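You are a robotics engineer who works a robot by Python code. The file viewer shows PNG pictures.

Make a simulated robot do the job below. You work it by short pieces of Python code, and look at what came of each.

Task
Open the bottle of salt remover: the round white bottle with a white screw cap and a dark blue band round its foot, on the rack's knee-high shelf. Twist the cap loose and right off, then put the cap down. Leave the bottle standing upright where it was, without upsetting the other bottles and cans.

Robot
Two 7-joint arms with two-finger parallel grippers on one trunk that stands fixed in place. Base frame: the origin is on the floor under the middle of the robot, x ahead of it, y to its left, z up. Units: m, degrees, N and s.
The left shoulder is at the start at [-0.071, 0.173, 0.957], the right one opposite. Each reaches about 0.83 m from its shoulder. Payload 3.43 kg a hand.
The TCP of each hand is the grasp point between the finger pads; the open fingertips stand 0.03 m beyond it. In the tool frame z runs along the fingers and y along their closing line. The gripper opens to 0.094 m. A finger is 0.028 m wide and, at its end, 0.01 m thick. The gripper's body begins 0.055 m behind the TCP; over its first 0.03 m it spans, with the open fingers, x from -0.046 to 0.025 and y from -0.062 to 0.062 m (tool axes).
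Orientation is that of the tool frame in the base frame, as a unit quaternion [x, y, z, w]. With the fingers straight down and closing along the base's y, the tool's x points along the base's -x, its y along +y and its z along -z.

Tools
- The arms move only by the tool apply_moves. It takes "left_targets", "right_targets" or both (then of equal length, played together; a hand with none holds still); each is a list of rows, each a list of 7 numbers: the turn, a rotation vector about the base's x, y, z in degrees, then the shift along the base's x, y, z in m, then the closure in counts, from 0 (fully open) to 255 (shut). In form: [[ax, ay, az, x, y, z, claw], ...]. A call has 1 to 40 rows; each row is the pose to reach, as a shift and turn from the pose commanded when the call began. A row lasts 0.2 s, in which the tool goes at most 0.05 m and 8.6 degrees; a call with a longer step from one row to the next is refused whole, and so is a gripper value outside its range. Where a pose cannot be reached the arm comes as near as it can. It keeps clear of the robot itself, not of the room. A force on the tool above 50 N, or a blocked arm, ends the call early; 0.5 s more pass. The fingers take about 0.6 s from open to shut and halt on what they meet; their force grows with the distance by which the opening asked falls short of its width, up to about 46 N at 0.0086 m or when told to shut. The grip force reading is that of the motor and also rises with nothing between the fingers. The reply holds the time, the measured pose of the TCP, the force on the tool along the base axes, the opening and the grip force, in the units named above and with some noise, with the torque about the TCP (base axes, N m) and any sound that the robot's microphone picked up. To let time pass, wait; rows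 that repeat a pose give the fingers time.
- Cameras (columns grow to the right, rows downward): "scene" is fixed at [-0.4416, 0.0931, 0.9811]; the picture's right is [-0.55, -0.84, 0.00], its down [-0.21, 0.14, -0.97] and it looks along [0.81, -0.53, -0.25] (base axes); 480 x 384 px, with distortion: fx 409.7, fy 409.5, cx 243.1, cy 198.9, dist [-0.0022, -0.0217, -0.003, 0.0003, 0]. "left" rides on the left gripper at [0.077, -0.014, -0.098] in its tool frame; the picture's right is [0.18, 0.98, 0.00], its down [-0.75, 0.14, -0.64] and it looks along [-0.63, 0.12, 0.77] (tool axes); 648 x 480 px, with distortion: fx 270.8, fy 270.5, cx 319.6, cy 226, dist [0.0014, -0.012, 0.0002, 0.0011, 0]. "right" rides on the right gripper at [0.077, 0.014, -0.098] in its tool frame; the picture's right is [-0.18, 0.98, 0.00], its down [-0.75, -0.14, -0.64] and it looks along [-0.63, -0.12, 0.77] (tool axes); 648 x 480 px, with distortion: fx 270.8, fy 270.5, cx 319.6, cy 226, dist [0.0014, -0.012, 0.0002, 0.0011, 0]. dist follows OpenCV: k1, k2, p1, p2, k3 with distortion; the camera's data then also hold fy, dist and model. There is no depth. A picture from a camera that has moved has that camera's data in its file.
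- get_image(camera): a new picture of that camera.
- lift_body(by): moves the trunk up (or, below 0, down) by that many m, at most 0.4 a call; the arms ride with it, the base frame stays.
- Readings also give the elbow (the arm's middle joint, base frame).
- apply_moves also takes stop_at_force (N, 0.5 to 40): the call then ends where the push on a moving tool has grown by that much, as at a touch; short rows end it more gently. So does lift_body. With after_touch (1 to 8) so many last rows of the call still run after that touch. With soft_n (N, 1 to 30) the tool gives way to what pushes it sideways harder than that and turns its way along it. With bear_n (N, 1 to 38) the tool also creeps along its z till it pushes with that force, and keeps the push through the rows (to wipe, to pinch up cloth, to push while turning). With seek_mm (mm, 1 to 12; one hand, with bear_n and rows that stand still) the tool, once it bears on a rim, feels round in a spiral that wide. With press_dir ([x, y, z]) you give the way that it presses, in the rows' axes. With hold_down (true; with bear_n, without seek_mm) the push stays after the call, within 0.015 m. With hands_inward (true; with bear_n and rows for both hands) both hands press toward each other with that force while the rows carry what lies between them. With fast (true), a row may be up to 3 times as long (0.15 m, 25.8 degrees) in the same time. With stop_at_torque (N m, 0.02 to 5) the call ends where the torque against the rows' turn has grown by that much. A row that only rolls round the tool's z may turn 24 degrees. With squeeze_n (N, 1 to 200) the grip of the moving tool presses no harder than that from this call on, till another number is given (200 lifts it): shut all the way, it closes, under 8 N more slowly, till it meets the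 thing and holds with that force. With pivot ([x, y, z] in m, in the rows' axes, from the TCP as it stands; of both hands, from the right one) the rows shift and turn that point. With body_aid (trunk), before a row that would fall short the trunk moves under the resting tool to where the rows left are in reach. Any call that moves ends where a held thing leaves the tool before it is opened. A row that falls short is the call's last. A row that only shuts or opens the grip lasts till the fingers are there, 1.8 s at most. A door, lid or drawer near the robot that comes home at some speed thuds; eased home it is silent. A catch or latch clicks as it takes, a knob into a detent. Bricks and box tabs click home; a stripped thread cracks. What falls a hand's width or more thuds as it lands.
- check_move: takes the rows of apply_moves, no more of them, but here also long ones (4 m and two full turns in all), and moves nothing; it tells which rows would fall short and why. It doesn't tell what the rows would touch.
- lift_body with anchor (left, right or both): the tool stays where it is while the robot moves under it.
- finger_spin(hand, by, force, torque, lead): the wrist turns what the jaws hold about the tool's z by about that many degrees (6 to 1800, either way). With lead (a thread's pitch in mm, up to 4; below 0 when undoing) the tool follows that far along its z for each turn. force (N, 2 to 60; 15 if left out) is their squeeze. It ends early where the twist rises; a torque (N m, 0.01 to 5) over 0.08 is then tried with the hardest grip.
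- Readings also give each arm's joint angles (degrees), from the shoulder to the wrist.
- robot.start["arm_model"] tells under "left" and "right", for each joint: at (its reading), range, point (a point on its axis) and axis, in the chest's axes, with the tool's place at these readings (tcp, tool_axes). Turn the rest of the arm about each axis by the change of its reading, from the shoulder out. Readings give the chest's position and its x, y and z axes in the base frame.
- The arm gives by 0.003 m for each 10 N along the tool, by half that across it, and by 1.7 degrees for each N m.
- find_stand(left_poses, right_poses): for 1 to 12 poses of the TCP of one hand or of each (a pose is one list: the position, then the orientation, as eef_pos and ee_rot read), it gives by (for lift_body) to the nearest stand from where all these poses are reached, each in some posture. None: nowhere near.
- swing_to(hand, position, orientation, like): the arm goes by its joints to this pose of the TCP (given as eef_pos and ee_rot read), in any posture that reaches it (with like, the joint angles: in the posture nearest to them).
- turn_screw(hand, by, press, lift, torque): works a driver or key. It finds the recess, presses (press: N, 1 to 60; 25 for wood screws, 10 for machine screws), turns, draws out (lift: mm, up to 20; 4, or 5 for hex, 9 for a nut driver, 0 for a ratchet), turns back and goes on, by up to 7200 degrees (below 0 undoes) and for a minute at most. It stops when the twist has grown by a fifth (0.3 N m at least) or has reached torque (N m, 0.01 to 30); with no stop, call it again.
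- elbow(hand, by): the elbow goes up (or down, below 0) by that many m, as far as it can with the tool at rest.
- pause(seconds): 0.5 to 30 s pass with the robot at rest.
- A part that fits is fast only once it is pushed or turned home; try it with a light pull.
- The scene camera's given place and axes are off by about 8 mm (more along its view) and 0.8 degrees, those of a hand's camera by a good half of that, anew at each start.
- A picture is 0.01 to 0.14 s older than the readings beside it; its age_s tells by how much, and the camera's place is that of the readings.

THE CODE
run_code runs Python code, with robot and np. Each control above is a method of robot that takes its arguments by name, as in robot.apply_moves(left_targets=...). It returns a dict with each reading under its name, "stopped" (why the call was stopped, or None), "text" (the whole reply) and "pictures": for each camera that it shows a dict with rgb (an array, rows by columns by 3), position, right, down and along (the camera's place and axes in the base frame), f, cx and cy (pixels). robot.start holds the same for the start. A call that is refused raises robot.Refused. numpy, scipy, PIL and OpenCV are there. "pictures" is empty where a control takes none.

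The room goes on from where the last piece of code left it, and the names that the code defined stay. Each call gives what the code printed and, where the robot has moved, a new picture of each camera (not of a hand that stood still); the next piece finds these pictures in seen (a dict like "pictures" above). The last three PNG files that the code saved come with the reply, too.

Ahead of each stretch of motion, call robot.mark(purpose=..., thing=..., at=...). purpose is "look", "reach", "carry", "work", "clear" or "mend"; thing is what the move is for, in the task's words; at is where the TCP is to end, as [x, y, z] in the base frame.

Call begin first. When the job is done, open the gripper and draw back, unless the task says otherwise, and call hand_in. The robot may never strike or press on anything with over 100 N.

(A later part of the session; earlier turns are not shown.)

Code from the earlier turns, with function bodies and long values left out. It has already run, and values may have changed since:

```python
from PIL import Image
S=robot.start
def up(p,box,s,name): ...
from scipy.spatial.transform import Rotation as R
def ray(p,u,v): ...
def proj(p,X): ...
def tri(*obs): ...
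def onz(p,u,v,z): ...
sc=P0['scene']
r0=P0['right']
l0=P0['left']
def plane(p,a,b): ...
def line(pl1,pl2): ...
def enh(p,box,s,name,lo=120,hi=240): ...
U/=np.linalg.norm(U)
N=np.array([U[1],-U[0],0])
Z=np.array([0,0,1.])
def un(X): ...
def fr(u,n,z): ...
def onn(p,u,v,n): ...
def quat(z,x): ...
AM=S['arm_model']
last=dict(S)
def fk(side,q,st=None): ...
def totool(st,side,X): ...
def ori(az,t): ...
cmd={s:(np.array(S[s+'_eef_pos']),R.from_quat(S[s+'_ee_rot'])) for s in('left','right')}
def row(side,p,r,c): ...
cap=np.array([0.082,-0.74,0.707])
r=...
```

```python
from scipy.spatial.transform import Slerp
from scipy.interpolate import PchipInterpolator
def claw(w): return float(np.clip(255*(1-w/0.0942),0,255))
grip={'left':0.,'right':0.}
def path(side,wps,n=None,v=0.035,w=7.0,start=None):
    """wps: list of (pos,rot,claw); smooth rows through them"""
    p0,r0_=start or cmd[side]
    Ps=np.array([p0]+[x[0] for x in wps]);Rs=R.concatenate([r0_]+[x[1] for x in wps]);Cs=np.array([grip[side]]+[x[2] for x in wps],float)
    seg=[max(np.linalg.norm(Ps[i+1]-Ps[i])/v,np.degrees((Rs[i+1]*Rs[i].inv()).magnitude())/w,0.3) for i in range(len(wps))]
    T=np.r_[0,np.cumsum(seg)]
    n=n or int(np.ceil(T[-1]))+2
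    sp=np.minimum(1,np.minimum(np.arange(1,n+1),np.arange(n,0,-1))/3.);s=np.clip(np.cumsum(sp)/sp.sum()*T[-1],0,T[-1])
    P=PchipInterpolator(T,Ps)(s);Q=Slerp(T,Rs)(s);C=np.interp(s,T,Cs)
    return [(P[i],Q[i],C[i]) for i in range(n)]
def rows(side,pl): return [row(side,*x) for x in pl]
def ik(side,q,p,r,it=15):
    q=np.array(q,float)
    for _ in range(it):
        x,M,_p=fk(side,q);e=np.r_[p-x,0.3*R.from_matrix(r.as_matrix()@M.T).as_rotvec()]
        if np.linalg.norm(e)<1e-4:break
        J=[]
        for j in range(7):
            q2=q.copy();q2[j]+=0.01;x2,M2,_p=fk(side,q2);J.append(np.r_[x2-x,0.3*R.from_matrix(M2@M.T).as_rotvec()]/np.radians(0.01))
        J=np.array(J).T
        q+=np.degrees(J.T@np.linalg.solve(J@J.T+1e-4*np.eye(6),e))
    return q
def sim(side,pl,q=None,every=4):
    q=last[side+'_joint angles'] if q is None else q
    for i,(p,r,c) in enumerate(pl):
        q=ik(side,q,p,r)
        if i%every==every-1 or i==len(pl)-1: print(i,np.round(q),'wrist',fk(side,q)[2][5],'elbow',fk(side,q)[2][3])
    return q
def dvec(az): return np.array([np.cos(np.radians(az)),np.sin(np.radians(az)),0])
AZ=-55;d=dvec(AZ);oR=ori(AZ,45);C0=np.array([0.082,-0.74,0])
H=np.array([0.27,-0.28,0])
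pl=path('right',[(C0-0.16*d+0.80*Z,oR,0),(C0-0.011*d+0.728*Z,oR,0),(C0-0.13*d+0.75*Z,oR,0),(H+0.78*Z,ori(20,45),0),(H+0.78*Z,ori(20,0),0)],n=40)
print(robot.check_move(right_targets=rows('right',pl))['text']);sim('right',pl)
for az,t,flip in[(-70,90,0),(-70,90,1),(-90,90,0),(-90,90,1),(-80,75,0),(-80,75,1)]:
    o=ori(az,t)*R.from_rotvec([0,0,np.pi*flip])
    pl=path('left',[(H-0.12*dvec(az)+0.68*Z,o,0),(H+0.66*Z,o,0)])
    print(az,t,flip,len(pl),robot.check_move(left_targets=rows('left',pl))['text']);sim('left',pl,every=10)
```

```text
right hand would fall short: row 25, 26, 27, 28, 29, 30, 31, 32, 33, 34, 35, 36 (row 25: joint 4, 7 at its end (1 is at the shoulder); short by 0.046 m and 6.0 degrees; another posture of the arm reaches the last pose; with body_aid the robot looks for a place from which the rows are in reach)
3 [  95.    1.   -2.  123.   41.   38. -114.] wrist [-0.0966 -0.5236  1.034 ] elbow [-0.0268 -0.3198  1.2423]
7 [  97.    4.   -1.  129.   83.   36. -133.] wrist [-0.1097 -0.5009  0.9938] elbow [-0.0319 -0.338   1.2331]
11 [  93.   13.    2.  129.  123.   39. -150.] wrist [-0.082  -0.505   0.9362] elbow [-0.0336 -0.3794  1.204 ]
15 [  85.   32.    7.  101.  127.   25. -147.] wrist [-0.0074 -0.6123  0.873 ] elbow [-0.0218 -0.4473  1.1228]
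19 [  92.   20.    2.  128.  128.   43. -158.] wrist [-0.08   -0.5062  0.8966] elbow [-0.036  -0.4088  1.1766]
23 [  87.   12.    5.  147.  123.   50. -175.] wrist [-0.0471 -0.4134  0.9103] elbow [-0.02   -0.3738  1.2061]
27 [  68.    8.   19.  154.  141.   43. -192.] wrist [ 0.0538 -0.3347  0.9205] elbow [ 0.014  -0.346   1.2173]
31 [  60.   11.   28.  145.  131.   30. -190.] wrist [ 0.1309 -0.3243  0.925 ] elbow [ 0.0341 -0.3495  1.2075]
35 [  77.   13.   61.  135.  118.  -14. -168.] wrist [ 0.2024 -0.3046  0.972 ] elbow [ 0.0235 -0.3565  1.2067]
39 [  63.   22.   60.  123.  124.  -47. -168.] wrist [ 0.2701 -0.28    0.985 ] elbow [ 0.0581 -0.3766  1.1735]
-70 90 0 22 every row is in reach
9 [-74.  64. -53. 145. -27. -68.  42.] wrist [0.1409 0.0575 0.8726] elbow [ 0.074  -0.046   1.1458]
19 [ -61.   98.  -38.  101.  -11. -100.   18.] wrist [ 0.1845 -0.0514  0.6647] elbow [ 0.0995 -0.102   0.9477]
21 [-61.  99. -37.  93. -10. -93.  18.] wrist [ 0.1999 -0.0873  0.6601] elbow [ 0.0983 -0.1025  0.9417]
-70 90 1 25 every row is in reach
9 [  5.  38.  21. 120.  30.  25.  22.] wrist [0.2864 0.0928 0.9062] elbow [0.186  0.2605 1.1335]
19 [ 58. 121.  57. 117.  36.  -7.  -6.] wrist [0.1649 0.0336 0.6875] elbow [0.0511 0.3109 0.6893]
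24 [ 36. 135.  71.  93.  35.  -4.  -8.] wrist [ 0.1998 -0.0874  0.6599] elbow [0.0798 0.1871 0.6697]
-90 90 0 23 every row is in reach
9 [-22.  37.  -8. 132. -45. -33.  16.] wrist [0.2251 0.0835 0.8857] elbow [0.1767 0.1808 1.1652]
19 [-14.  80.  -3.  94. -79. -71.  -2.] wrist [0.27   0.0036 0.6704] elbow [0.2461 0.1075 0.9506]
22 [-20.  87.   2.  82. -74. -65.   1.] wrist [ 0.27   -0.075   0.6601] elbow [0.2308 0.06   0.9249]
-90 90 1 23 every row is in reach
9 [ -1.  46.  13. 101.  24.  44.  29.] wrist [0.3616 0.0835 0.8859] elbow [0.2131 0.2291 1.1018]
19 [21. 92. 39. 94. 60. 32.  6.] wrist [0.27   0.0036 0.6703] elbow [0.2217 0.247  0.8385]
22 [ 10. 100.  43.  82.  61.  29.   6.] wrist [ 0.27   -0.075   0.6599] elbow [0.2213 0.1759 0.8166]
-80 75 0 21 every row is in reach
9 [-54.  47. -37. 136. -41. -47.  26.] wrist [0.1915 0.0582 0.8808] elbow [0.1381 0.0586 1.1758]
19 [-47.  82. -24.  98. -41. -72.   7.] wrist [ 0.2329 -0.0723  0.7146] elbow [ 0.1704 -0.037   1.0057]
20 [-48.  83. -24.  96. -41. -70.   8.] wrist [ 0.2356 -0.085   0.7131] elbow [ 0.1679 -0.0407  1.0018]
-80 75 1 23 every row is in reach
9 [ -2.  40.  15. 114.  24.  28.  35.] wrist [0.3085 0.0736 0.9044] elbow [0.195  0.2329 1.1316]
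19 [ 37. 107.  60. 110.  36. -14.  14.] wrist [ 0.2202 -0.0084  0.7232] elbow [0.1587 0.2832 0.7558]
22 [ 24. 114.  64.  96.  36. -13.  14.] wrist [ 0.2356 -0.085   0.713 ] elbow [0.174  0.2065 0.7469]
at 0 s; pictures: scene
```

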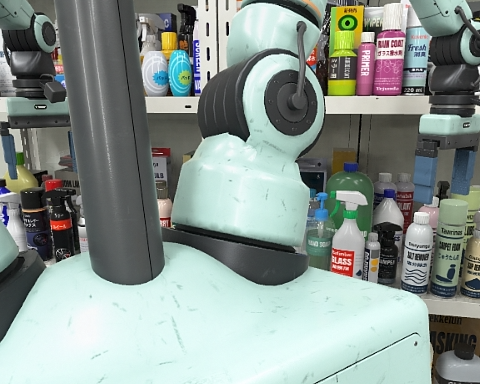

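```python
def short(t): return t if len(t)<30 else t[t.find('short:')+6:t.find('degrees')+7].replace('(1 is at the shoulder)','')
pre=[(C0-0.16*d+0.80*Z,oR,0),(C0-0.011*d+0.728*Z,oR,0),(C0-0.11*d+0.745*Z,oR,0)]
for Hxy in[(0.11,-0.47),(0.15,-0.43),(0.20,-0.38),(0.25,-0.33)]:
    H=np.array([*Hxy,0]);print('H',Hxy,'n',round(H@N,3))
    for az2 in(-30,-10,10,30):
        pl=pre+[(H-0.011*dvec(az2)+0.76*Z,ori(az2,45),0),(H+0.76*Z,ori(az2,0),0)]
        print('  R',az2,short(robot.check_move(right_targets=rows('right',pl))['text']))
    for az,t,flip in[(-85,90,0),(-85,90,1),(-100,90,0),(-100,90,1),(-90,75,0),(-90,75,1)]:
        o=ori(az,t)*R.from_rotvec([0,0,np.pi*flip])
        pl=[(H-0.12*dvec(az)+0.66*Z,o,0),(H+0.635*Z,o,0)]
        print('  L',az,t,flip,short(robot.check_move(left_targets=rows('left',pl))['text']))
```

```text
H (0.11, -0.47) n 0.413
  R -30  row 4, 5 (row 4: joint 4, 7 at its end ; short by 0.03 m and 3.0 degrees
  R -10 every row is in reach
  R 10 every row is in reach
  R 30 every row is in reach
  L -85 90 0 every row is in reach
  L -85 90 1 every row is in reach
  L -100 90 0 every row is in reach
  L -100 90 1 every row is in reach
  L -90 75 0 every row is in reach
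  L -90 75 1 every row is in reach
H (0.15, -0.43) n 0.412
  R -30  row 4, 5 (row 4: joint 4, 7 at its end ; short by 0.08 m and 7.0 degrees
  R -10 every row is in reach
  R 10 every row is in reach
  R 30 every row is in reach
  L -85 90 0 every row is in reach
  L -85 90 1 every row is in reach
  L -100 90 0 every row is in reach
  L -100 90 1 every row is in reach
  L -90 75 0 every row is in reach
  L -90 75 1 every row is in reach
H (0.2, -0.38) n 0.412
  R -30  row 4, 5 (row 4: joint 4, 7 at its end ; short by 0.141 m and 10.0 degrees
  R -10  row 4, 5 (row 4: joint 4, 7 at its end ; short by 0.093 m and 13.0 degrees
  R 10 every row is in reach
  R 30 every row is in reach
  L -85 90 0 every row is in reach
  L -85 90 1 every row is in reach
  L -100 90 0 every row is in reach
  L -100 90 1 every row is in reach
  L -90 75 0 every row is in reach
  L -90 75 1 every row is in reach
H (0.25, -0.33) n 0.411
  R -30  row 4, 5 (row 4: joint 4, 7 at its end ; short by 0.204 m and 13.0 degrees
  R -10  row 4, 5 (row 4: joint 4, 7 at its end ; short by 0.169 m and 19.0 degrees
  R 10 every row is in reach
  R 30 every row is in reach
  L -85 90 0 every row is in reach
  L -85 90 1 every row is in reach
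  L -100 90 0 every row is in reach
  L -100 90 1 every row is in reach
  L -90 75 0 every row is in reach
  L -90 75 1 every row is in reach
at 0 s; pictures: scene
```

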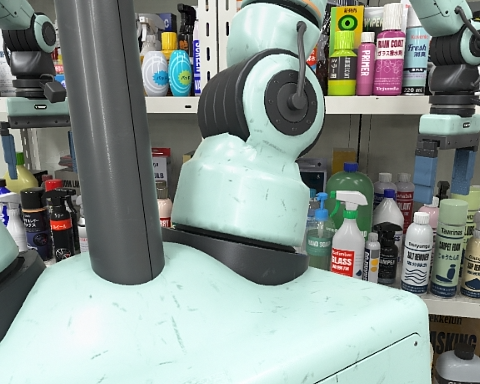

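```python
log=[]
def show(r,sides=('left','right')):
    print('t',r['time_s'],'stopped',r['stopped'])
    for s in sides:
        print(s,r[s+'_eef_pos'],r[s+'_ee_rot'],'F',r[s+'_contact_force'],'T',r[s+'_torque'],'open',r[s+'_opening'],'grip',r[s+'_grasp_force'],'q',r[s+'_joint angles'])
    for k,v in r.items():
        if k not in S: print(k,':',v)
def go(L=None,Rr=None,check=True,**kw):
    global last
    a={}
    if L is not None:a['left_targets']=rows('left',L)
    if Rr is not None:a['right_targets']=rows('right',Rr)
    if check:
        t=robot.check_move(**a)['text']
        if 'every row is in reach' not in t: raise RuntimeError(t)
    r=robot.apply_moves(**a,**kw);last=r;log.append(r)
    for s,pl in(('left',L),('right',Rr)):
        if pl is None: continue
        if r['stopped']: cmd[s]=(np.array(r[s+'_eef_pos']),R.from_quat(r[s+'_ee_rot']))
        else: cmd[s]=(np.array(pl[-1][0]),pl[-1][1])
        grip[s]=pl[-1][2]
    show(r);return r
robot.mark(purpose='reach',thing='cap of the salt remover bottle',at=list(map(float,C0-0.011*d+0.728*Z)))
r1=go(Rr=path('right',[(C0-0.14*d+0.79*Z,oR,claw(0.06))]))
```

```text
t 3.1 stopped None
left [0.362, -0.0162, 0.8664] [0.0, 1.0, 0.0, 0.001] F [-0.6, 0.3, -0.5] T [-0.01, 0.04, 0.04] open 0.0942 grip 0.1 q [-34.3, 34.0, -5.0, 90.3, -22.8, 59.2, 40.7]
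right [0.0011, -0.6255, 0.7908] [0.428, 0.82, -0.177, 0.338] F [-1.0, -0.6, -0.6] T [-0.02, -0.01, -0.03] open 0.06 grip 0.0 q [94.5, 13.5, 3.7, 128.5, 123.7, 38.8, -150.9]
right joints allow a turn about the tool's z of : [330.0, -20.0]
at 3 s; pictures: scene, right
```

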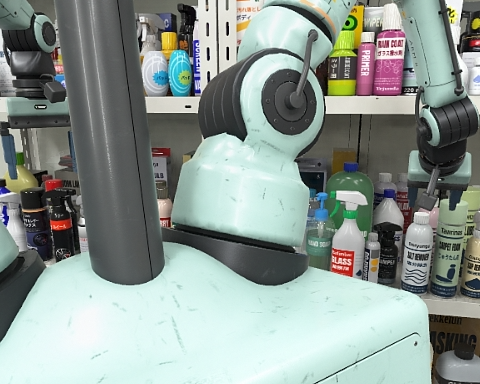

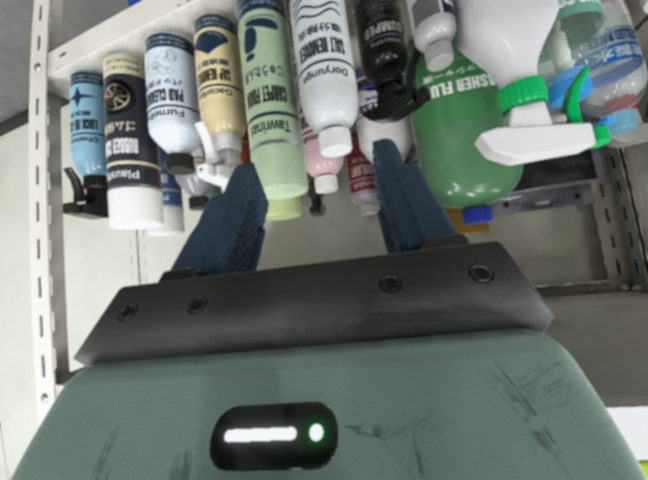

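```python
def snap(cam,n=6):
    ps=[robot.get_image(camera=cam)['pictures'][cam] for _ in range(n)]
    p=dict(ps[-1]);p['rgb']=np.mean([q['rgb'] for q in ps],0).round().astype(np.uint8)
    for k in('position','right','down','along'):p[k]=np.mean([q[k] for q in ps],0)
    return p
from PIL import ImageDraw
def grid(p,box,s,name,step=10,gain=1.0,pts=None,gamma=1.0):
    a=(np.clip(p['rgb'].astype(float)*gain/255,0,1)**gamma*255).astype(np.uint8)
    im=Image.fromarray(a).crop(box);im=im.resize((im.width*s,im.height*s),Image.BICUBIC);D=ImageDraw.Draw(im)
    for u in range(-(-box[0]//step)*step,box[2],step):
        D.text(((u-box[0]+.5)*s-8,0),str(u),fill=(255,255,0))
        for v in range(-(-box[1]//step)*step,box[3],step):
            x,y=(u-box[0]+.5)*s,(v-box[1]+.5)*s;D.line([x-2,y,x+2,y],fill=(255,0,0));D.line([x,y-2,x,y+2],fill=(255,0,0))
    for v in range(-(-box[1]//step)*step,box[3],step): D.text((0,(v-box[1]+.5)*s-5),str(v),fill=(255,255,0))
    if pts is not None:
        for u,v in proj(p,pts):
            x,y=(u-box[0]+.5)*s,(v-box[1]+.5)*s;D.ellipse([x-1.2,y-1.2,x+1.2,y+1.2],fill=(255,0,255))
    im.save(name)
rA=snap('right');sA=snap('scene')
grid(rA,(225,90,415,240),6,'a.png',gamma=0.8)
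grid(r0,(190,120,440,250),5,'b.png')
grid(sA,(385,160,480,310),8,'c.png')
```

```text
at 3 s; pictures: a.png, b.png, c.png
```

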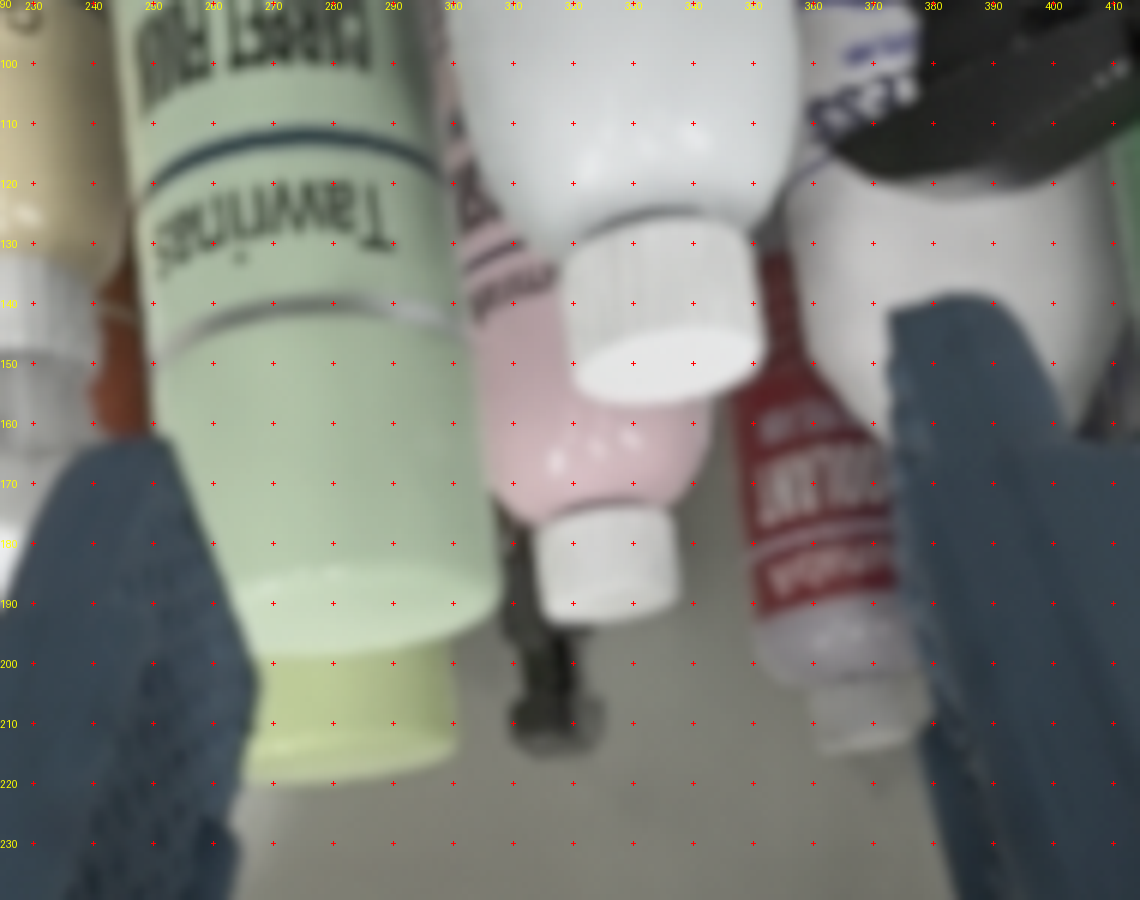

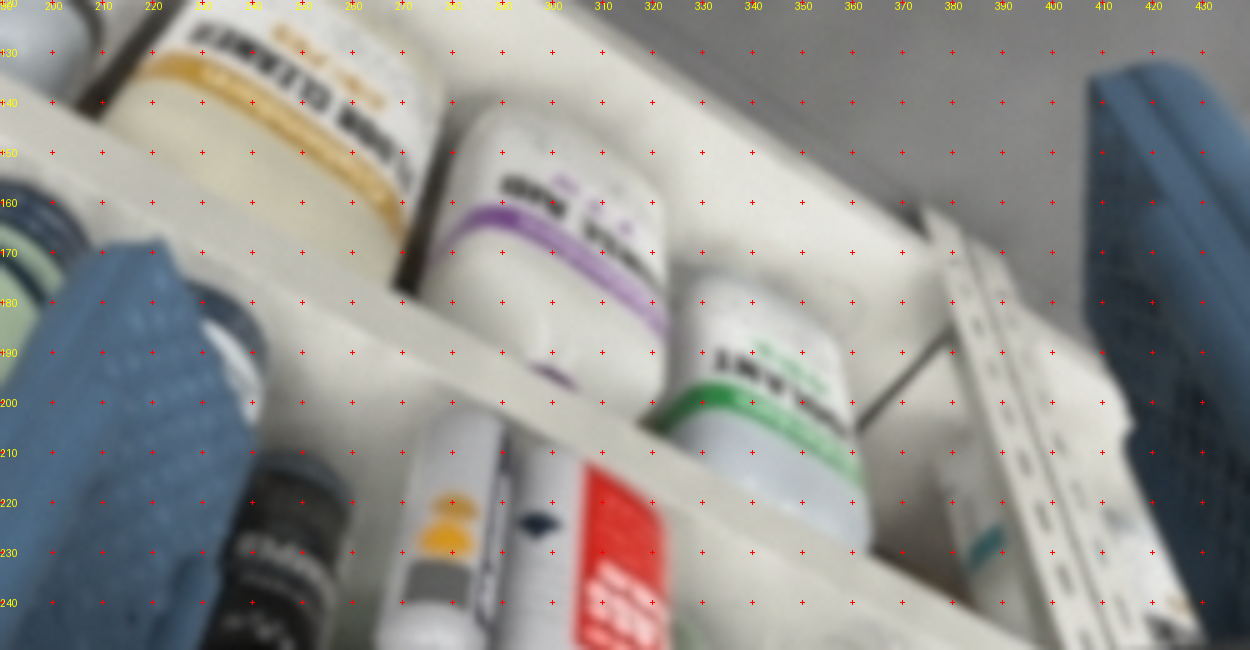

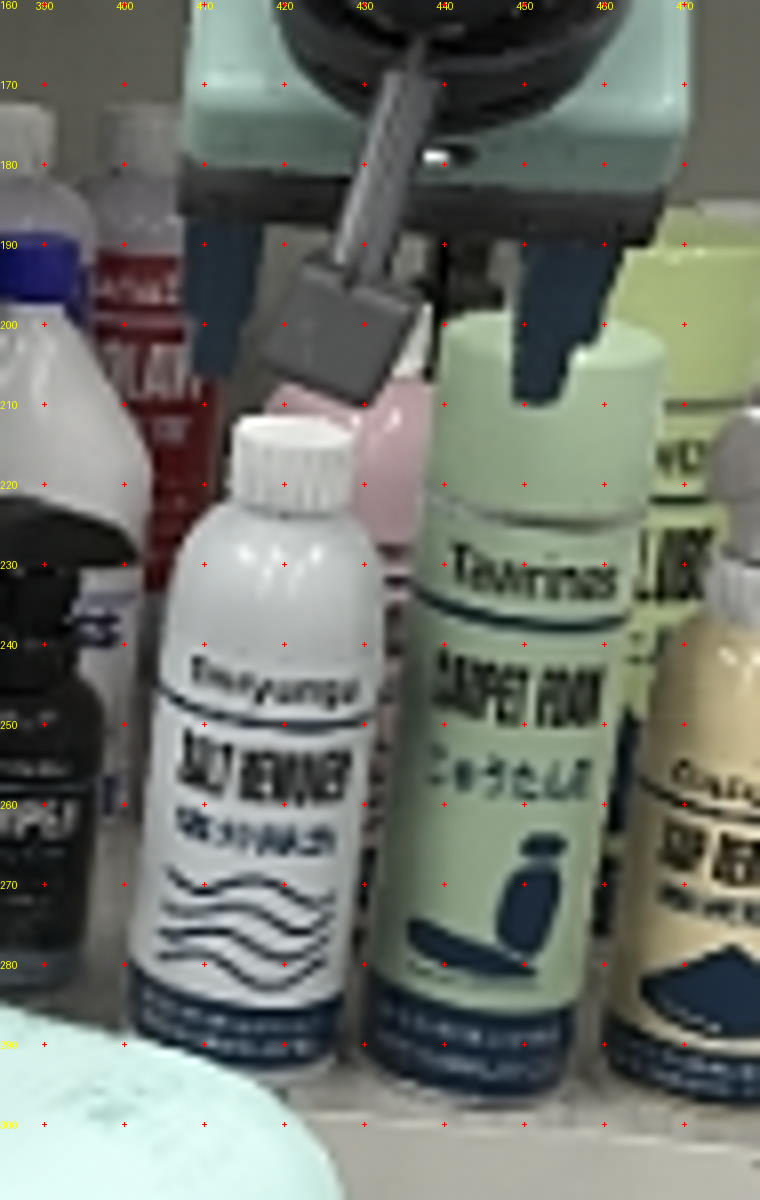

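```python
from scipy.optimize import least_squares
def camtool(p,st,side):
    Ri=R.from_quat(st[side+'_ee_rot']).inv();q=dict(p)
    q['position']=Ri.apply(p['position']-np.array(st[side+'_eef_pos']))
    for k in('right','down','along'):q[k]=Ri.apply(p[k])
    return q
cT=camtool(r0,S,'right');print(cT['position'],camtool(rA,r1,'right')['position'],cT['along'],camtool(rA,r1,'right')['along'])
def adj(c,x):
    q=dict(c);q['position']=c['position']+x[:3];Rr=R.from_rotvec(x[3:6])
    for k in('right','down','along'):q[k]=Rr.apply(c[k])
    return q
fo=[(0.0942,1,-1,222,167.5),(0.0942,-1,-1,240.5,206),(0.0942,1,1,407,135),(0.0942,-1,1,406.5,184),(0.06,1,-1,252.5,162.5),(0.06,-1,-1,267.7,203),(0.06,1,1,372.5,141.5)]
def fres(x):
    c=adj(cT,x);e=[]
    for o,sx,sy,u,v in fo: e+=list((proj(c,[sx*(0.014+x[7]),sy*(o/2+x[6]),0.03+x[8]])[0]-[u,v])/0.7)
    return np.r_[e,x[:3]/0.003,x[3:6]/0.005,x[6]/0.002,x[7]/0.001,x[8]/0.001]
s=least_squares(fres,np.zeros(9),x_scale=0.001);print(s.x,s.fun[:14]);xR=s.x
def fix(p,st,side='right',x=None):
    x=xR if x is None else x
    Rt=R.from_quat(st[side+'_ee_rot']);return adj(p,np.r_[Rt.apply(x[:3]),Rt.apply(x[3:6])])
r0c=fix(r0,S);rAc=fix(rA,r1)
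g=tri((r0c,114,263),(rAc,279,191));print('green',g,tri((r0c,114,263),(rAc,279,191),(sA,453.7,202)))
sm=tri((r0c,274.4,262),(rAc,440,60));print('small',sm)
print('scene proj',proj(sA,g[0]),proj(sA,sm[0]))
print('cap',tri((rAc,336,150.3),(sA,421.2,213.6)))
def ang(p,a,b): return np.arccos(ray(p,*a)[1]@ray(p,*b)[1])
a1=ang(rAc,(320,153),(352,147.5));a2=ang(sA,(413.7,213.2),(428.7,214.4))
o,dd=ray(rAc,336,150.3)
for L in(0.26,0.27,0.28,0.29):
    X=o+dd*L;print(L,X,un(X),a1*L,a2*np.linalg.norm(X-sA['position']),proj(sA,X))
print(un(g[0]))
```

```text
[ 0.0785  0.0143 -0.0973] [ 0.0775  0.0143 -0.0971] [-0.6322 -0.1182  0.7657] [-0.6323 -0.1202  0.7653]
[-0.0059  0.0015 -0.0033  0.004  -0.0029 -0.0046  0.0015 -0.0004  0.0004] [ 0.1056 -0.4374 -0.0194  2.0354  0.5283  0.9283 -0.6272 -2.0014 -0.0524 -0.7111  0.2293  0.4495 -0.0999  0.1067]
green (array([ 0.0452, -0.7943,  0.7393]), [0.0016, 0.0016]) (array([ 0.0425, -0.7913,  0.7423]), [0.0016, 0.0031, 0.0032])
small (array([ 0.1495, -0.6514,  0.6642]), [0.0006, 0.0006])
scene proj [[451.9674 203.8372]] [[370.3702 234.1937]]
cap (array([ 0.0677, -0.7089,  0.7258]), [0.0032, 0.0032])
0.26 [ 0.0789 -0.7201  0.7208] [-0.4468  0.5703  0.7208] 0.029765911208685367 0.031003297637791218 [[418.009  213.3424]]
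0.27 [ 0.084  -0.7279  0.7173] [-0.4485  0.5795  0.7173] 0.03091075394748096 0.03131198816710059 [[417.9    213.7416]]
0.28 [ 0.0892 -0.7358  0.7138] [-0.4503  0.5887  0.7138] 0.032055596686276555 0.03162070505748062 [[417.7931 214.1328]]
0.29 [ 0.0944 -0.7436  0.7103] [-0.4521  0.5979  0.7103] 0.033200439425072135 0.031929447544297905 [[417.6882 214.5165]]
[-0.5227  0.5998  0.7393]
at 3 s; pictures: none, as the robot has not moved
```

```python
C0=np.array([0.087,-0.733,0])
robot.mark(purpose='reach',thing='cap of the salt remover bottle',at=list(map(float,C0-0.011*d+0.727*Z)))
r2=go(Rr=path('right',[(C0-0.045*d+0.743*Z,oR,claw(0.045))],v=0.03))
rB=snap('right');rBc=fix(rB,r2)
grid(rB,(235,80,425,260),6,'a.png',gamma=0.9)
```

```text
t 4.9 stopped None
left [0.362, -0.0162, 0.8664] [0.0, 1.0, 0.0, 0.001] F [-0.7, 0.3, -0.2] T [-0.03, 0.01, 0.01] open 0.0942 grip 0.0 q [-34.3, 34.0, -5.0, 90.3, -22.8, 59.2, 40.7]
right [0.0618, -0.6971, 0.7425] [0.428, 0.818, -0.178, 0.341] F [0.4, -0.6, 0.1] T [0.0, 0.01, -0.02] open 0.0459 grip 0.1 q [88.0, 26.6, 8.1, 110.3, 131.6, 29.3, -153.3]
right joints allow a turn about the tool's z of : [360.0, -30.0]
at 5 s; pictures: scene, right, a.png
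```

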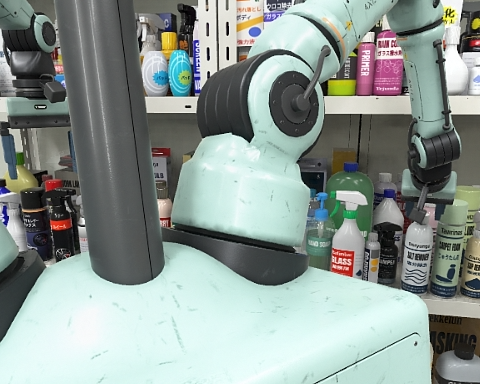

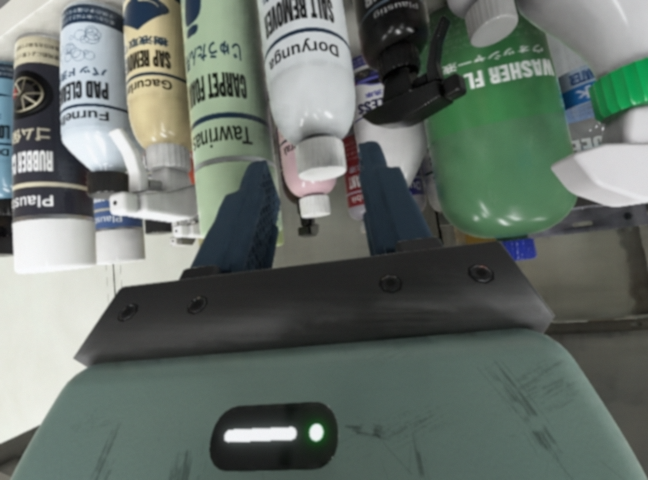

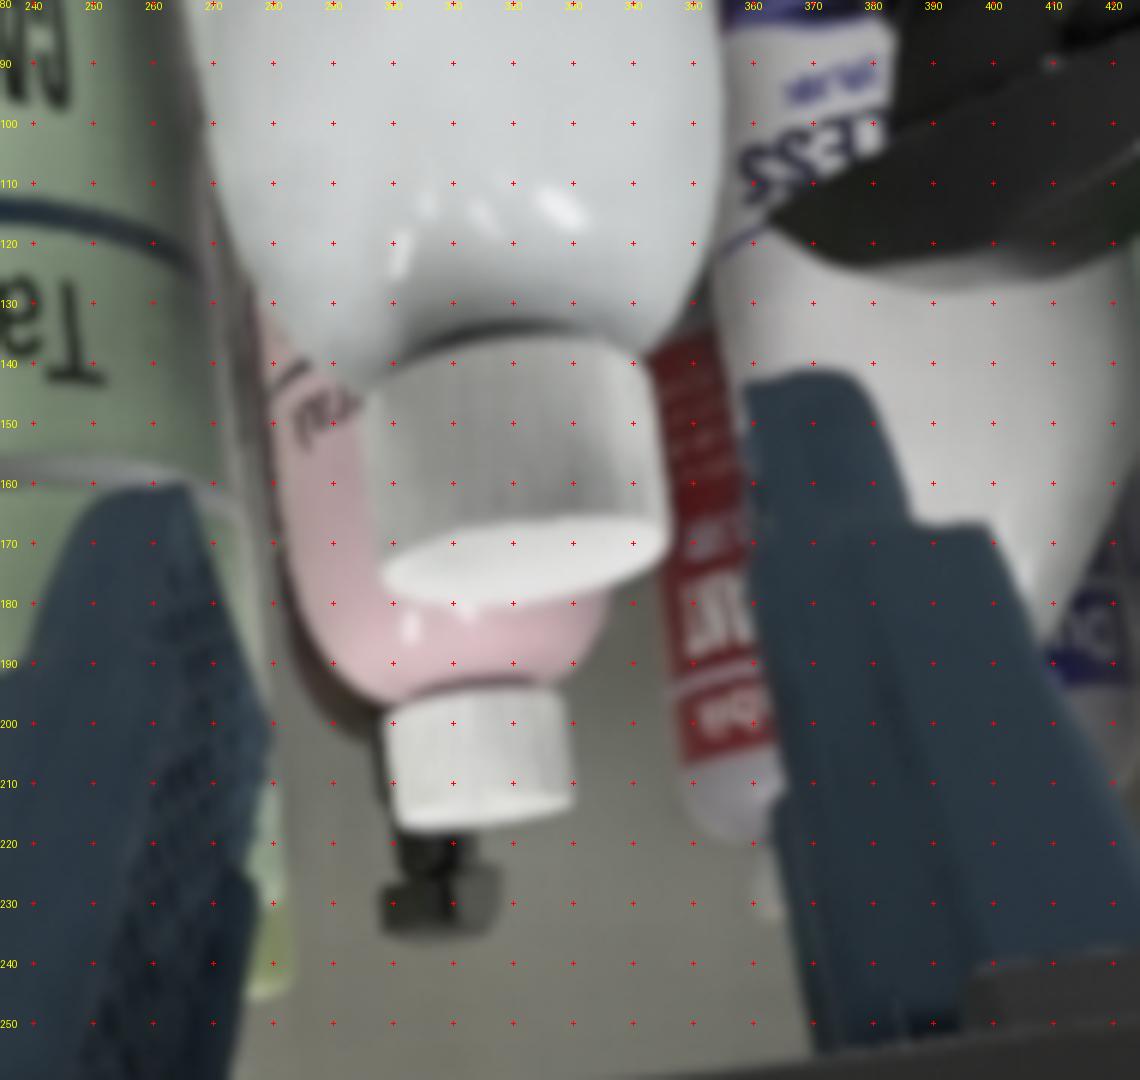

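```python
a3=ang(rBc,(298,176),(346.3,168.3))
print(a1,a3,tri((rAc,336,150.3),(rBc,322.2,172.6)))
def res(x):
    X=x[:3]
    return np.r_[(proj(rAc,X)[0]-[336,150.4])/1.0,(proj(rBc,X)[0]-[322.2,173])/1.0,(x[3]/np.linalg.norm(X-rAc['position'])-a1)*280/0.5,(x[3]/np.linalg.norm(X-rBc['position'])-a3)*280/0.5,(x[3]-0.0314)/0.0007]
s=least_squares(res,[0.087,-0.733,0.715,0.031],x_scale=0.001);print(s.x,s.fun)
capT=s.x[:3];rc=s.x[3]/2
def circ(c,r,n=40): a=np.linspace(0,2*np.pi,n,endpoint=False);return np.array(c)+r*np.stack([np.cos(a),np.sin(a),0*a],1)
grid(rBc,(235,20,425,220),5,'a.png',pts=np.r_[circ(capT,rc),circ(capT-0.018*Z,rc),circ(capT-0.065*Z,0.029)])
print(totool(r2,'right',capT))
```

```text
0.1144842738795591 0.17651107589036788 (array([ 0.0954, -0.7462,  0.7088]), [0.0008, 0.0008])
[ 0.0898 -0.7375  0.7121  0.0319] [-0.5663 -1.0283  0.3664  0.6883 -0.8437  0.2148  0.7047]
[-0.0131 -0.      0.0563]
at 5 s; pictures: a.png
```

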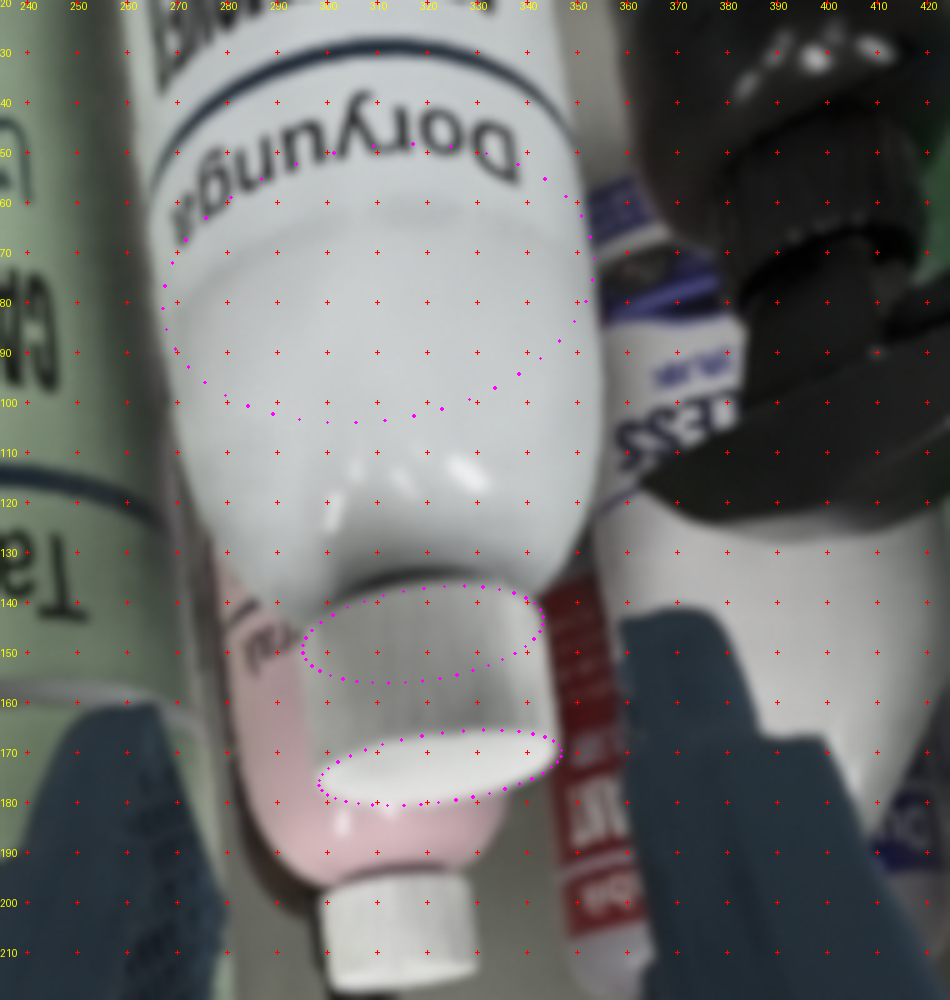

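```python
C0=np.array([0.0900,-0.7375,0])
G=C0-0.0113*d+0.7255*Z
robot.mark(purpose='reach',thing='cap of the salt remover bottle',at=list(map(float,G)))
r3=go(Rr=path('right',[(G,oR,claw(0.045))],v=0.015),stop_at_force=4)
rC=snap('right');rCc=fix(rC,r3)
grid(rCc,(235,70,405,240),6,'a.png',pts=np.r_[circ(capT,rc),circ(capT-0.018*Z,rc)],gamma=0.8)
```

```text
t 7.1 stopped None
left [0.362, -0.0162, 0.8664] [0.0, 1.0, 0.0, 0.001] F [0.5, 0.1, 0.1] T [-0.03, 0.03, 0.0] open 0.0942 grip 0.1 q [-34.3, 34.0, -5.0, 90.3, -22.8, 59.2, 40.7]
right [0.0838, -0.7292, 0.7261] [0.428, 0.818, -0.178, 0.341] F [-0.1, 0.5, 0.4] T [-0.03, 0.02, 0.02] open 0.0459 grip 0.0 q [85.4, 31.9, 8.6, 100.9, 130.3, 24.8, -150.5]
right joints allow a turn about the tool's z of : [360.0, -110.0]
at 7 s; pictures: scene, right, a.png
```

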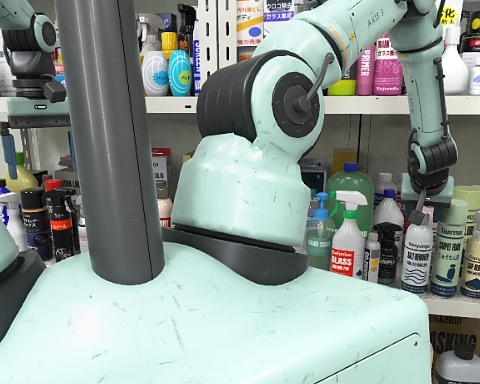

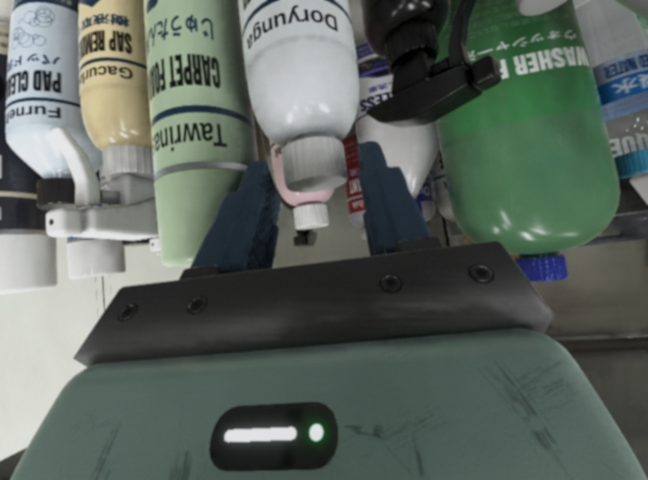

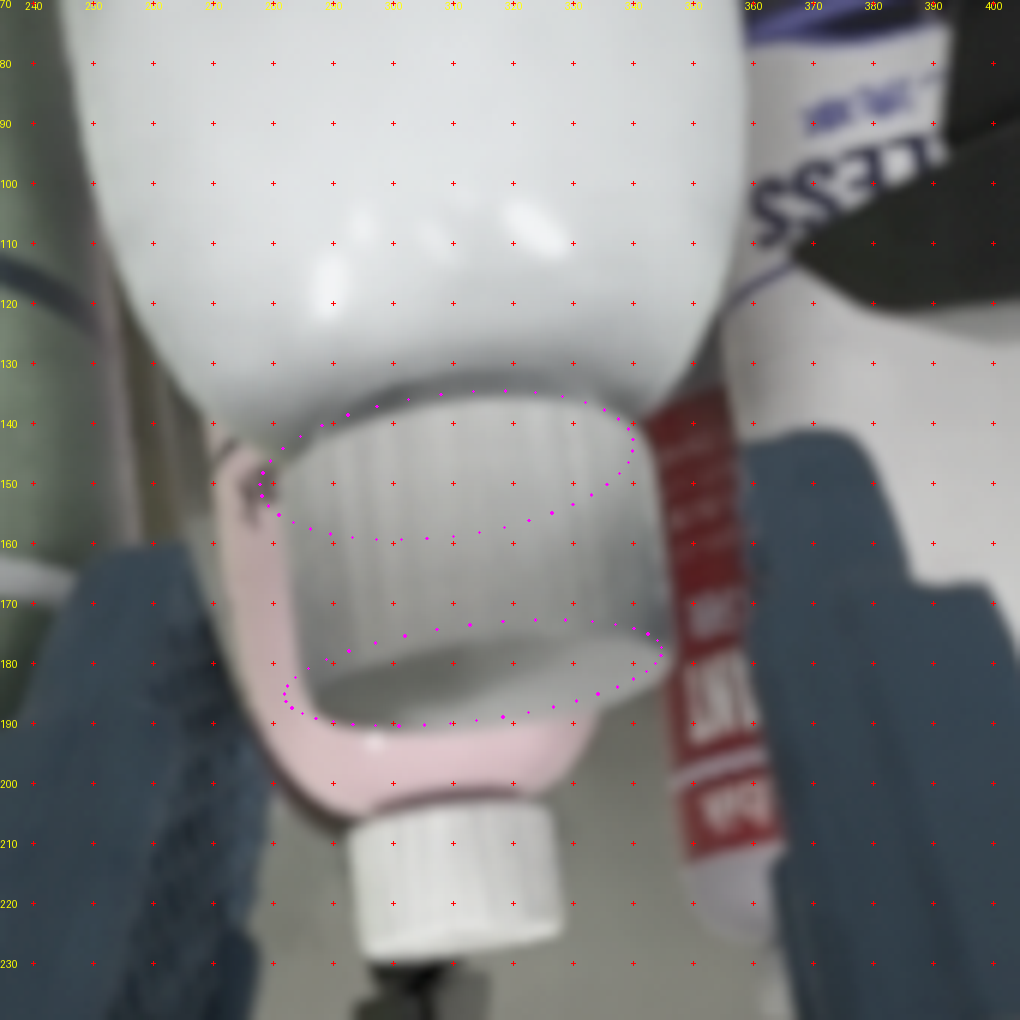

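```python
G=G+oR.apply([0,0.001,0])
r4=go(Rr=[(G,oR,255)],squeeze_n=35)
rD=snap('right');rDc=fix(rD,r4)
grid(rDc,(235,70,405,240),6,'a.png',pts=np.r_[circ(capT,rc),circ(capT-0.018*Z,rc)],gamma=0.8)
```

```text
t 8.2 stopped None
left [0.3619, -0.0162, 0.8664] [0.0, 1.0, 0.0, 0.001] F [-0.4, -0.2, -0.9] T [-0.03, 0.03, 0.01] open 0.0942 grip 0.1 q [-34.3, 34.0, -5.0, 90.3, -22.8, 59.2, 40.7]
right [0.084, -0.7288, 0.726] [0.428, 0.818, -0.179, 0.341] F [0.4, -0.1, 0.6] T [0.01, 0.03, 0.0] open 0.0305 grip 31.8 q [85.2, 31.9, 8.4, 101.0, 130.6, 24.9, -150.6]
right joints allow a turn about the tool's z of : [360.0, -110.0]
at 8 s; pictures: scene, right, a.png
```

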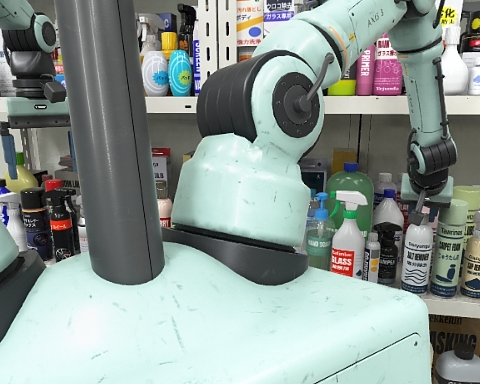

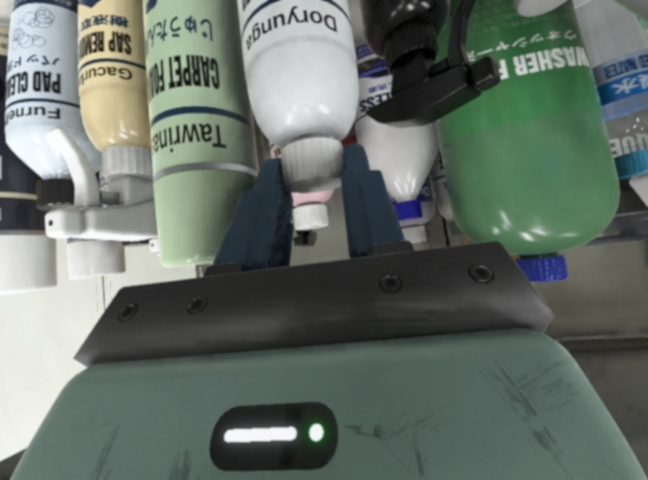

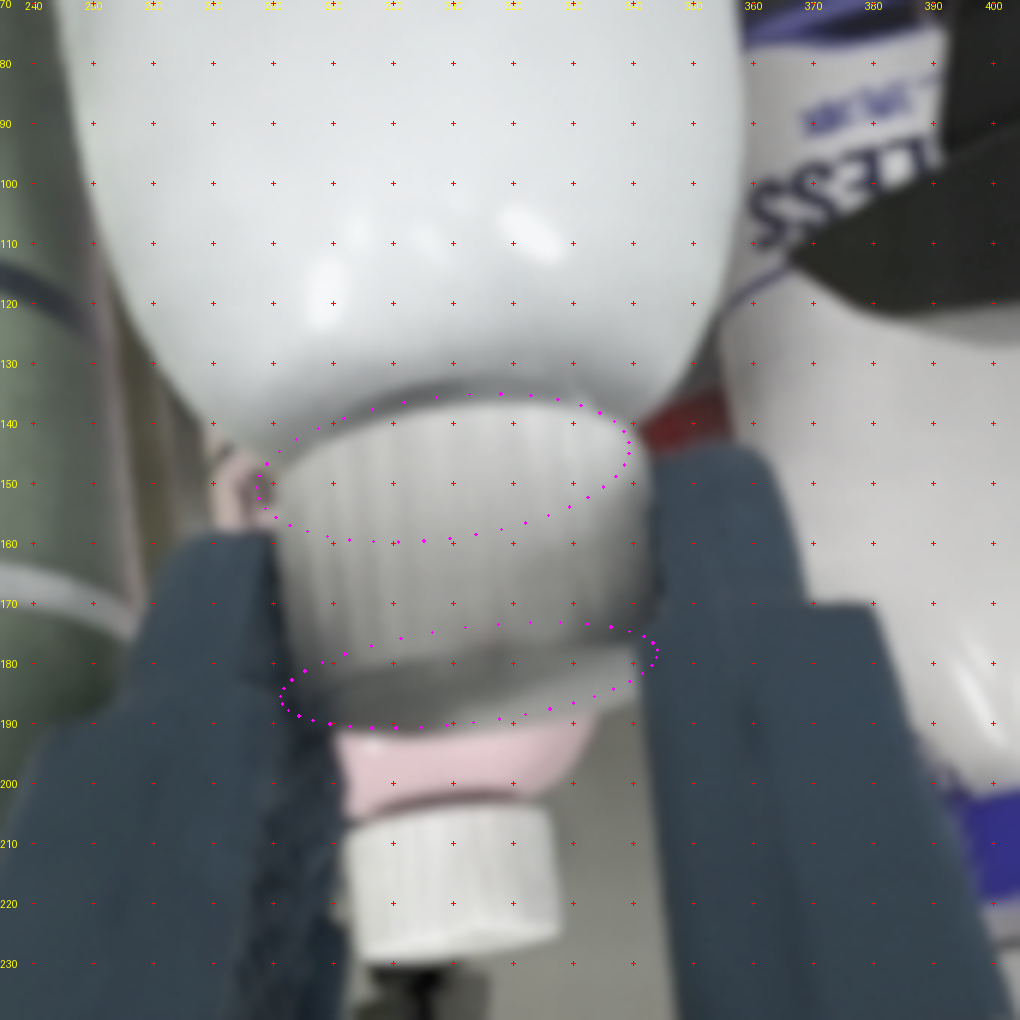

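```python
G_pick=G.copy();pick_meas=np.array(r4['right_eef_pos'])
H=np.array([0.125,-0.465,0]);LIFT=0.015
AZ2=0;AZL=-92
oR2=ori(AZ2,45);G2=H-0.0113*dvec(AZ2)+(0.7255+LIFT)*Z
robot.mark(purpose='carry',thing='salt remover bottle',at=list(map(float,G2)))
r5=go(Rr=path('right',[(G+LIFT*Z-0.003*N,oR,255)],v=0.012))
oL=ori(AZL,90)*R.from_rotvec([0,0,np.pi]);zL=0.712+LIFT-0.076
Lpre=H-0.10*dvec(AZL)+zL*Z
plL=path('left',[(Lpre,oL,0)],n=22)
plR=path('right',[(G+LIFT*Z-0.085*N,oR,255),(G2,oR2,255)],n=22,v=0.02,w=5)
print(robot.check_move(left_targets=rows('left',plL),right_targets=rows('right',plR))['text'])
sim('right',plR,every=3);sim('left',plL)
for p,r,c in plR: print(un(p+r.apply(oR.inv().apply(0.0113*d))))
```

```text
t 9.6 stopped None
left [0.362, -0.0165, 0.8664] [0.0, 1.0, 0.0, 0.001] F [-0.4, 0.3, 0.0] T [-0.02, -0.01, 0.02] open 0.0942 grip 0.1 q [-34.3, 34.0, -5.0, 90.3, -22.8, 59.3, 40.7]
right [0.0821, -0.725, 0.7407] [0.427, 0.819, -0.177, 0.34] F [-0.3, 0.2, -3.9] T [0.06, 0.08, 0.0] open 0.0305 grip 32.0 q [86.0, 29.4, 8.9, 102.4, 128.3, 24.2, -148.2]
right joints allow a turn about the tool's z of : [360.0, -110.0]
every row is in reach
2 [  89.   27.    8.  108.  128.   29. -150.] wrist [-0.0305 -0.5864  0.8855] elbow [-0.0301 -0.4349  1.1441]
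5 [  91.   25.    6.  117.  130.   35. -155.] wrist [-0.0576 -0.5532  0.8855] elbow [-0.0356 -0.4266  1.1563]
8 [  93.   24.    5.  121.  120.   42. -157.] wrist [-0.0765 -0.5324  0.8855] elbow [-0.0424 -0.4226  1.1623]
11 [  95.   23.    5.  125.  109.   47. -160.] wrist [-0.0902 -0.5157  0.8855] elbow [-0.047  -0.4198  1.1661]
14 [  95.   22.    5.  128.  101.   50. -164.] wrist [-0.0906 -0.4997  0.8855] elbow [-0.0463 -0.4164  1.17  ]
17 [  93.   21.    6.  132.   96.   51. -169.] wrist [-0.0726 -0.4832  0.8855] elbow [-0.0387 -0.4114  1.1745]
20 [  89.   19.    9.  135.   94.   48. -173.] wrist [-0.0371 -0.4672  0.8855] elbow [-0.0253 -0.4054  1.1785]
21 [  88.   19.    9.  135.   94.   48. -173.] wrist [-0.0313 -0.465   0.8855] elbow [-0.0232 -0.4046  1.179 ]
3 [-31.  38.  -0.  92.  -9.  55.  45.] wrist [ 0.3606 -0.0294  1.0325] elbow [0.1644 0.145  1.1773]
7 [-23.  45.   8.  96.   8.  44.  47.] wrist [ 0.3436 -0.0432  0.9612] elbow [0.1937 0.1439 1.1411]
11 [-12.  58.  22. 101.  25.  28.  41.] wrist [ 0.3046 -0.0614  0.8724] elbow [0.2323 0.1533 1.0687]
15 [  3.  83.  42. 101.  34.  10.  28.] wrist [ 0.2422 -0.0928  0.7737] elbow [0.2501 0.1722 0.9136]
19 [ 16. 121.  58.  92.  27.   2.  15.] wrist [ 0.159  -0.1438  0.6746] elbow [0.1578 0.1511 0.728 ]
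21 [ 17. 130.  61.  87.  25.   4.  12.] wrist [ 0.1356 -0.1602  0.6509] elbow [0.1207 0.1355 0.6978]
[-0.4512  0.5817  0.7405]
[-0.4537  0.5698  0.7405]
[-0.4569  0.5523  0.7405]
[-0.4584  0.5358  0.7405]
[-0.4575  0.5213  0.7405]
[-0.4531  0.5096  0.7405]
[-0.4447  0.5007  0.7405]
[-0.4354  0.4922  0.7405]
[-0.4257  0.4836  0.7405]
[-0.4155  0.4751  0.7405]
[-0.4047  0.4668  0.7405]
[-0.3932  0.4588  0.7405]
[-0.3808  0.4512  0.7405]
[-0.3674  0.4442  0.7405]
[-0.3529  0.4379  0.7405]
[-0.3371  0.4323  0.7405]
[-0.32    0.4276  0.7405]
[-0.3014  0.4239  0.7405]
[-0.2812  0.4213  0.7405]
[-0.2593  0.42    0.7405]
[-0.2437  0.4198  0.7405]
[-0.2355  0.42    0.7405]
at 10 s; pictures: scene, right
```

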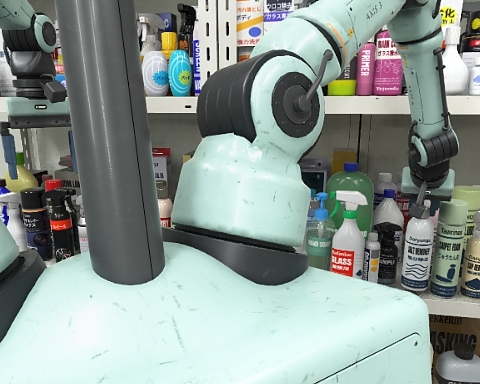

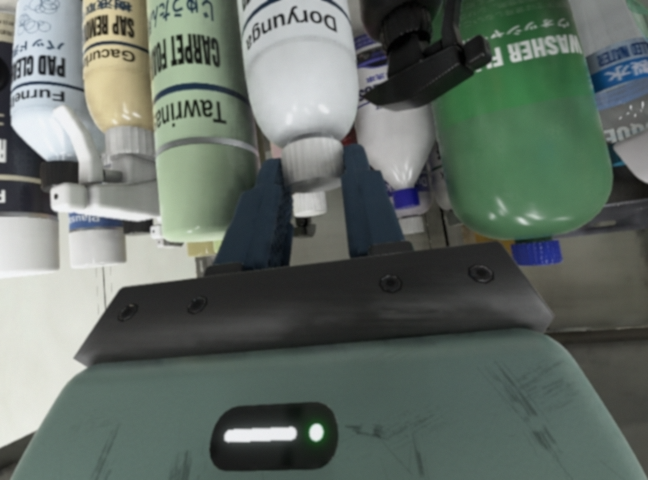

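```python
B=np.stack([U,N,Z])
def path(side,wps,n=None,v=0.035,w=7.0,start=None):
    p0,r0_=start or cmd[side]
    Ps=np.array([p0]+[x[0] for x in wps]);Rs=R.concatenate([r0_]+[x[1] for x in wps]);Cs=np.array([grip[side]]+[x[2] for x in wps],float)
    seg=[max(np.linalg.norm(Ps[i+1]-Ps[i])/v,np.degrees((Rs[i+1]*Rs[i].inv()).magnitude())/w,0.3) for i in range(len(wps))]
    T=np.r_[0,np.cumsum(seg)]
    n=n or int(np.ceil(T[-1]))+2
    sp=np.minimum(1,np.minimum(np.arange(1,n+1),np.arange(n,0,-1))/3.);s=np.clip(np.cumsum(sp)/sp.sum()*T[-1],0,T[-1])
    P=PchipInterpolator(T,Ps@B.T)(s)@B;Q=Slerp(T,Rs)(s);C=np.interp(s,T,Cs)
    return [(P[i],Q[i],C[i]) for i in range(n)]
for Hxy in[(0.125,-0.465),(0.11,-0.48)]:
  H=np.array([*Hxy,0])
  for AZ2 in(0,10,20):
    oR2=ori(AZ2,45);G2=H-0.0113*dvec(AZ2)+(0.7255+LIFT)*Z
    wp=[(G+LIFT*Z-0.085*N,oR,255),(G2,oR2,255)]
    print(Hxy,AZ2);sim('right',path('right',wp,n=22,v=0.02,w=5),every=50)
    oV=ori(AZ2,0);spot=fr(-0.14,0.585,0.555)
    wp2=wp+[(H+0.742*Z,oV,0),(H+0.79*Z,oV,0),(fr(-0.17,0.53,0.77),ori(-45,0),0),(spot,ori(-45,0),0),(fr(-0.17,0.53,0.77),ori(-45,0),0),(G2+0.04*Z,oR2,0),(G2,oR2,0),wp[0],(G,oR,0)]
    print(robot.check_move(right_targets=rows('right',wp2))['text'])
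```

```text
(0.125, -0.465) 0
21 [  89.   19.    9.  135.   94.   48. -173.] wrist [-0.0313 -0.465   0.8855] elbow [-0.0235 -0.4046  1.179 ]
every row is in reach
(0.125, -0.465) 10
21 [  88.   21.    9.  130.   81.   49. -168.] wrist [-0.0289 -0.4921  0.8855] elbow [-0.0242 -0.4098  1.1737]
every row is in reach
(0.125, -0.465) 20
21 [  87.   22.    8.  124.   69.   52. -164.] wrist [-0.0218 -0.5184  0.8855] elbow [-0.0223 -0.4154  1.167 ]
every row is in reach
(0.11, -0.48) 0
21 [  90.   20.    8.  132.   90.   49. -171.] wrist [-0.0463 -0.48    0.8855] elbow [-0.0295 -0.4085  1.1761]
every row is in reach
(0.11, -0.48) 10
21 [  90.   22.    8.  127.   77.   51. -166.] wrist [-0.0439 -0.5071  0.8855] elbow [-0.0298 -0.4141  1.1701]
every row is in reach
(0.11, -0.48) 20
21 [  89.   23.    7.  121.   66.   54. -163.] wrist [-0.0368 -0.5334  0.8855] elbow [-0.0278 -0.42    1.1628]
every row is in reach
at 10 s; pictures: scene
```

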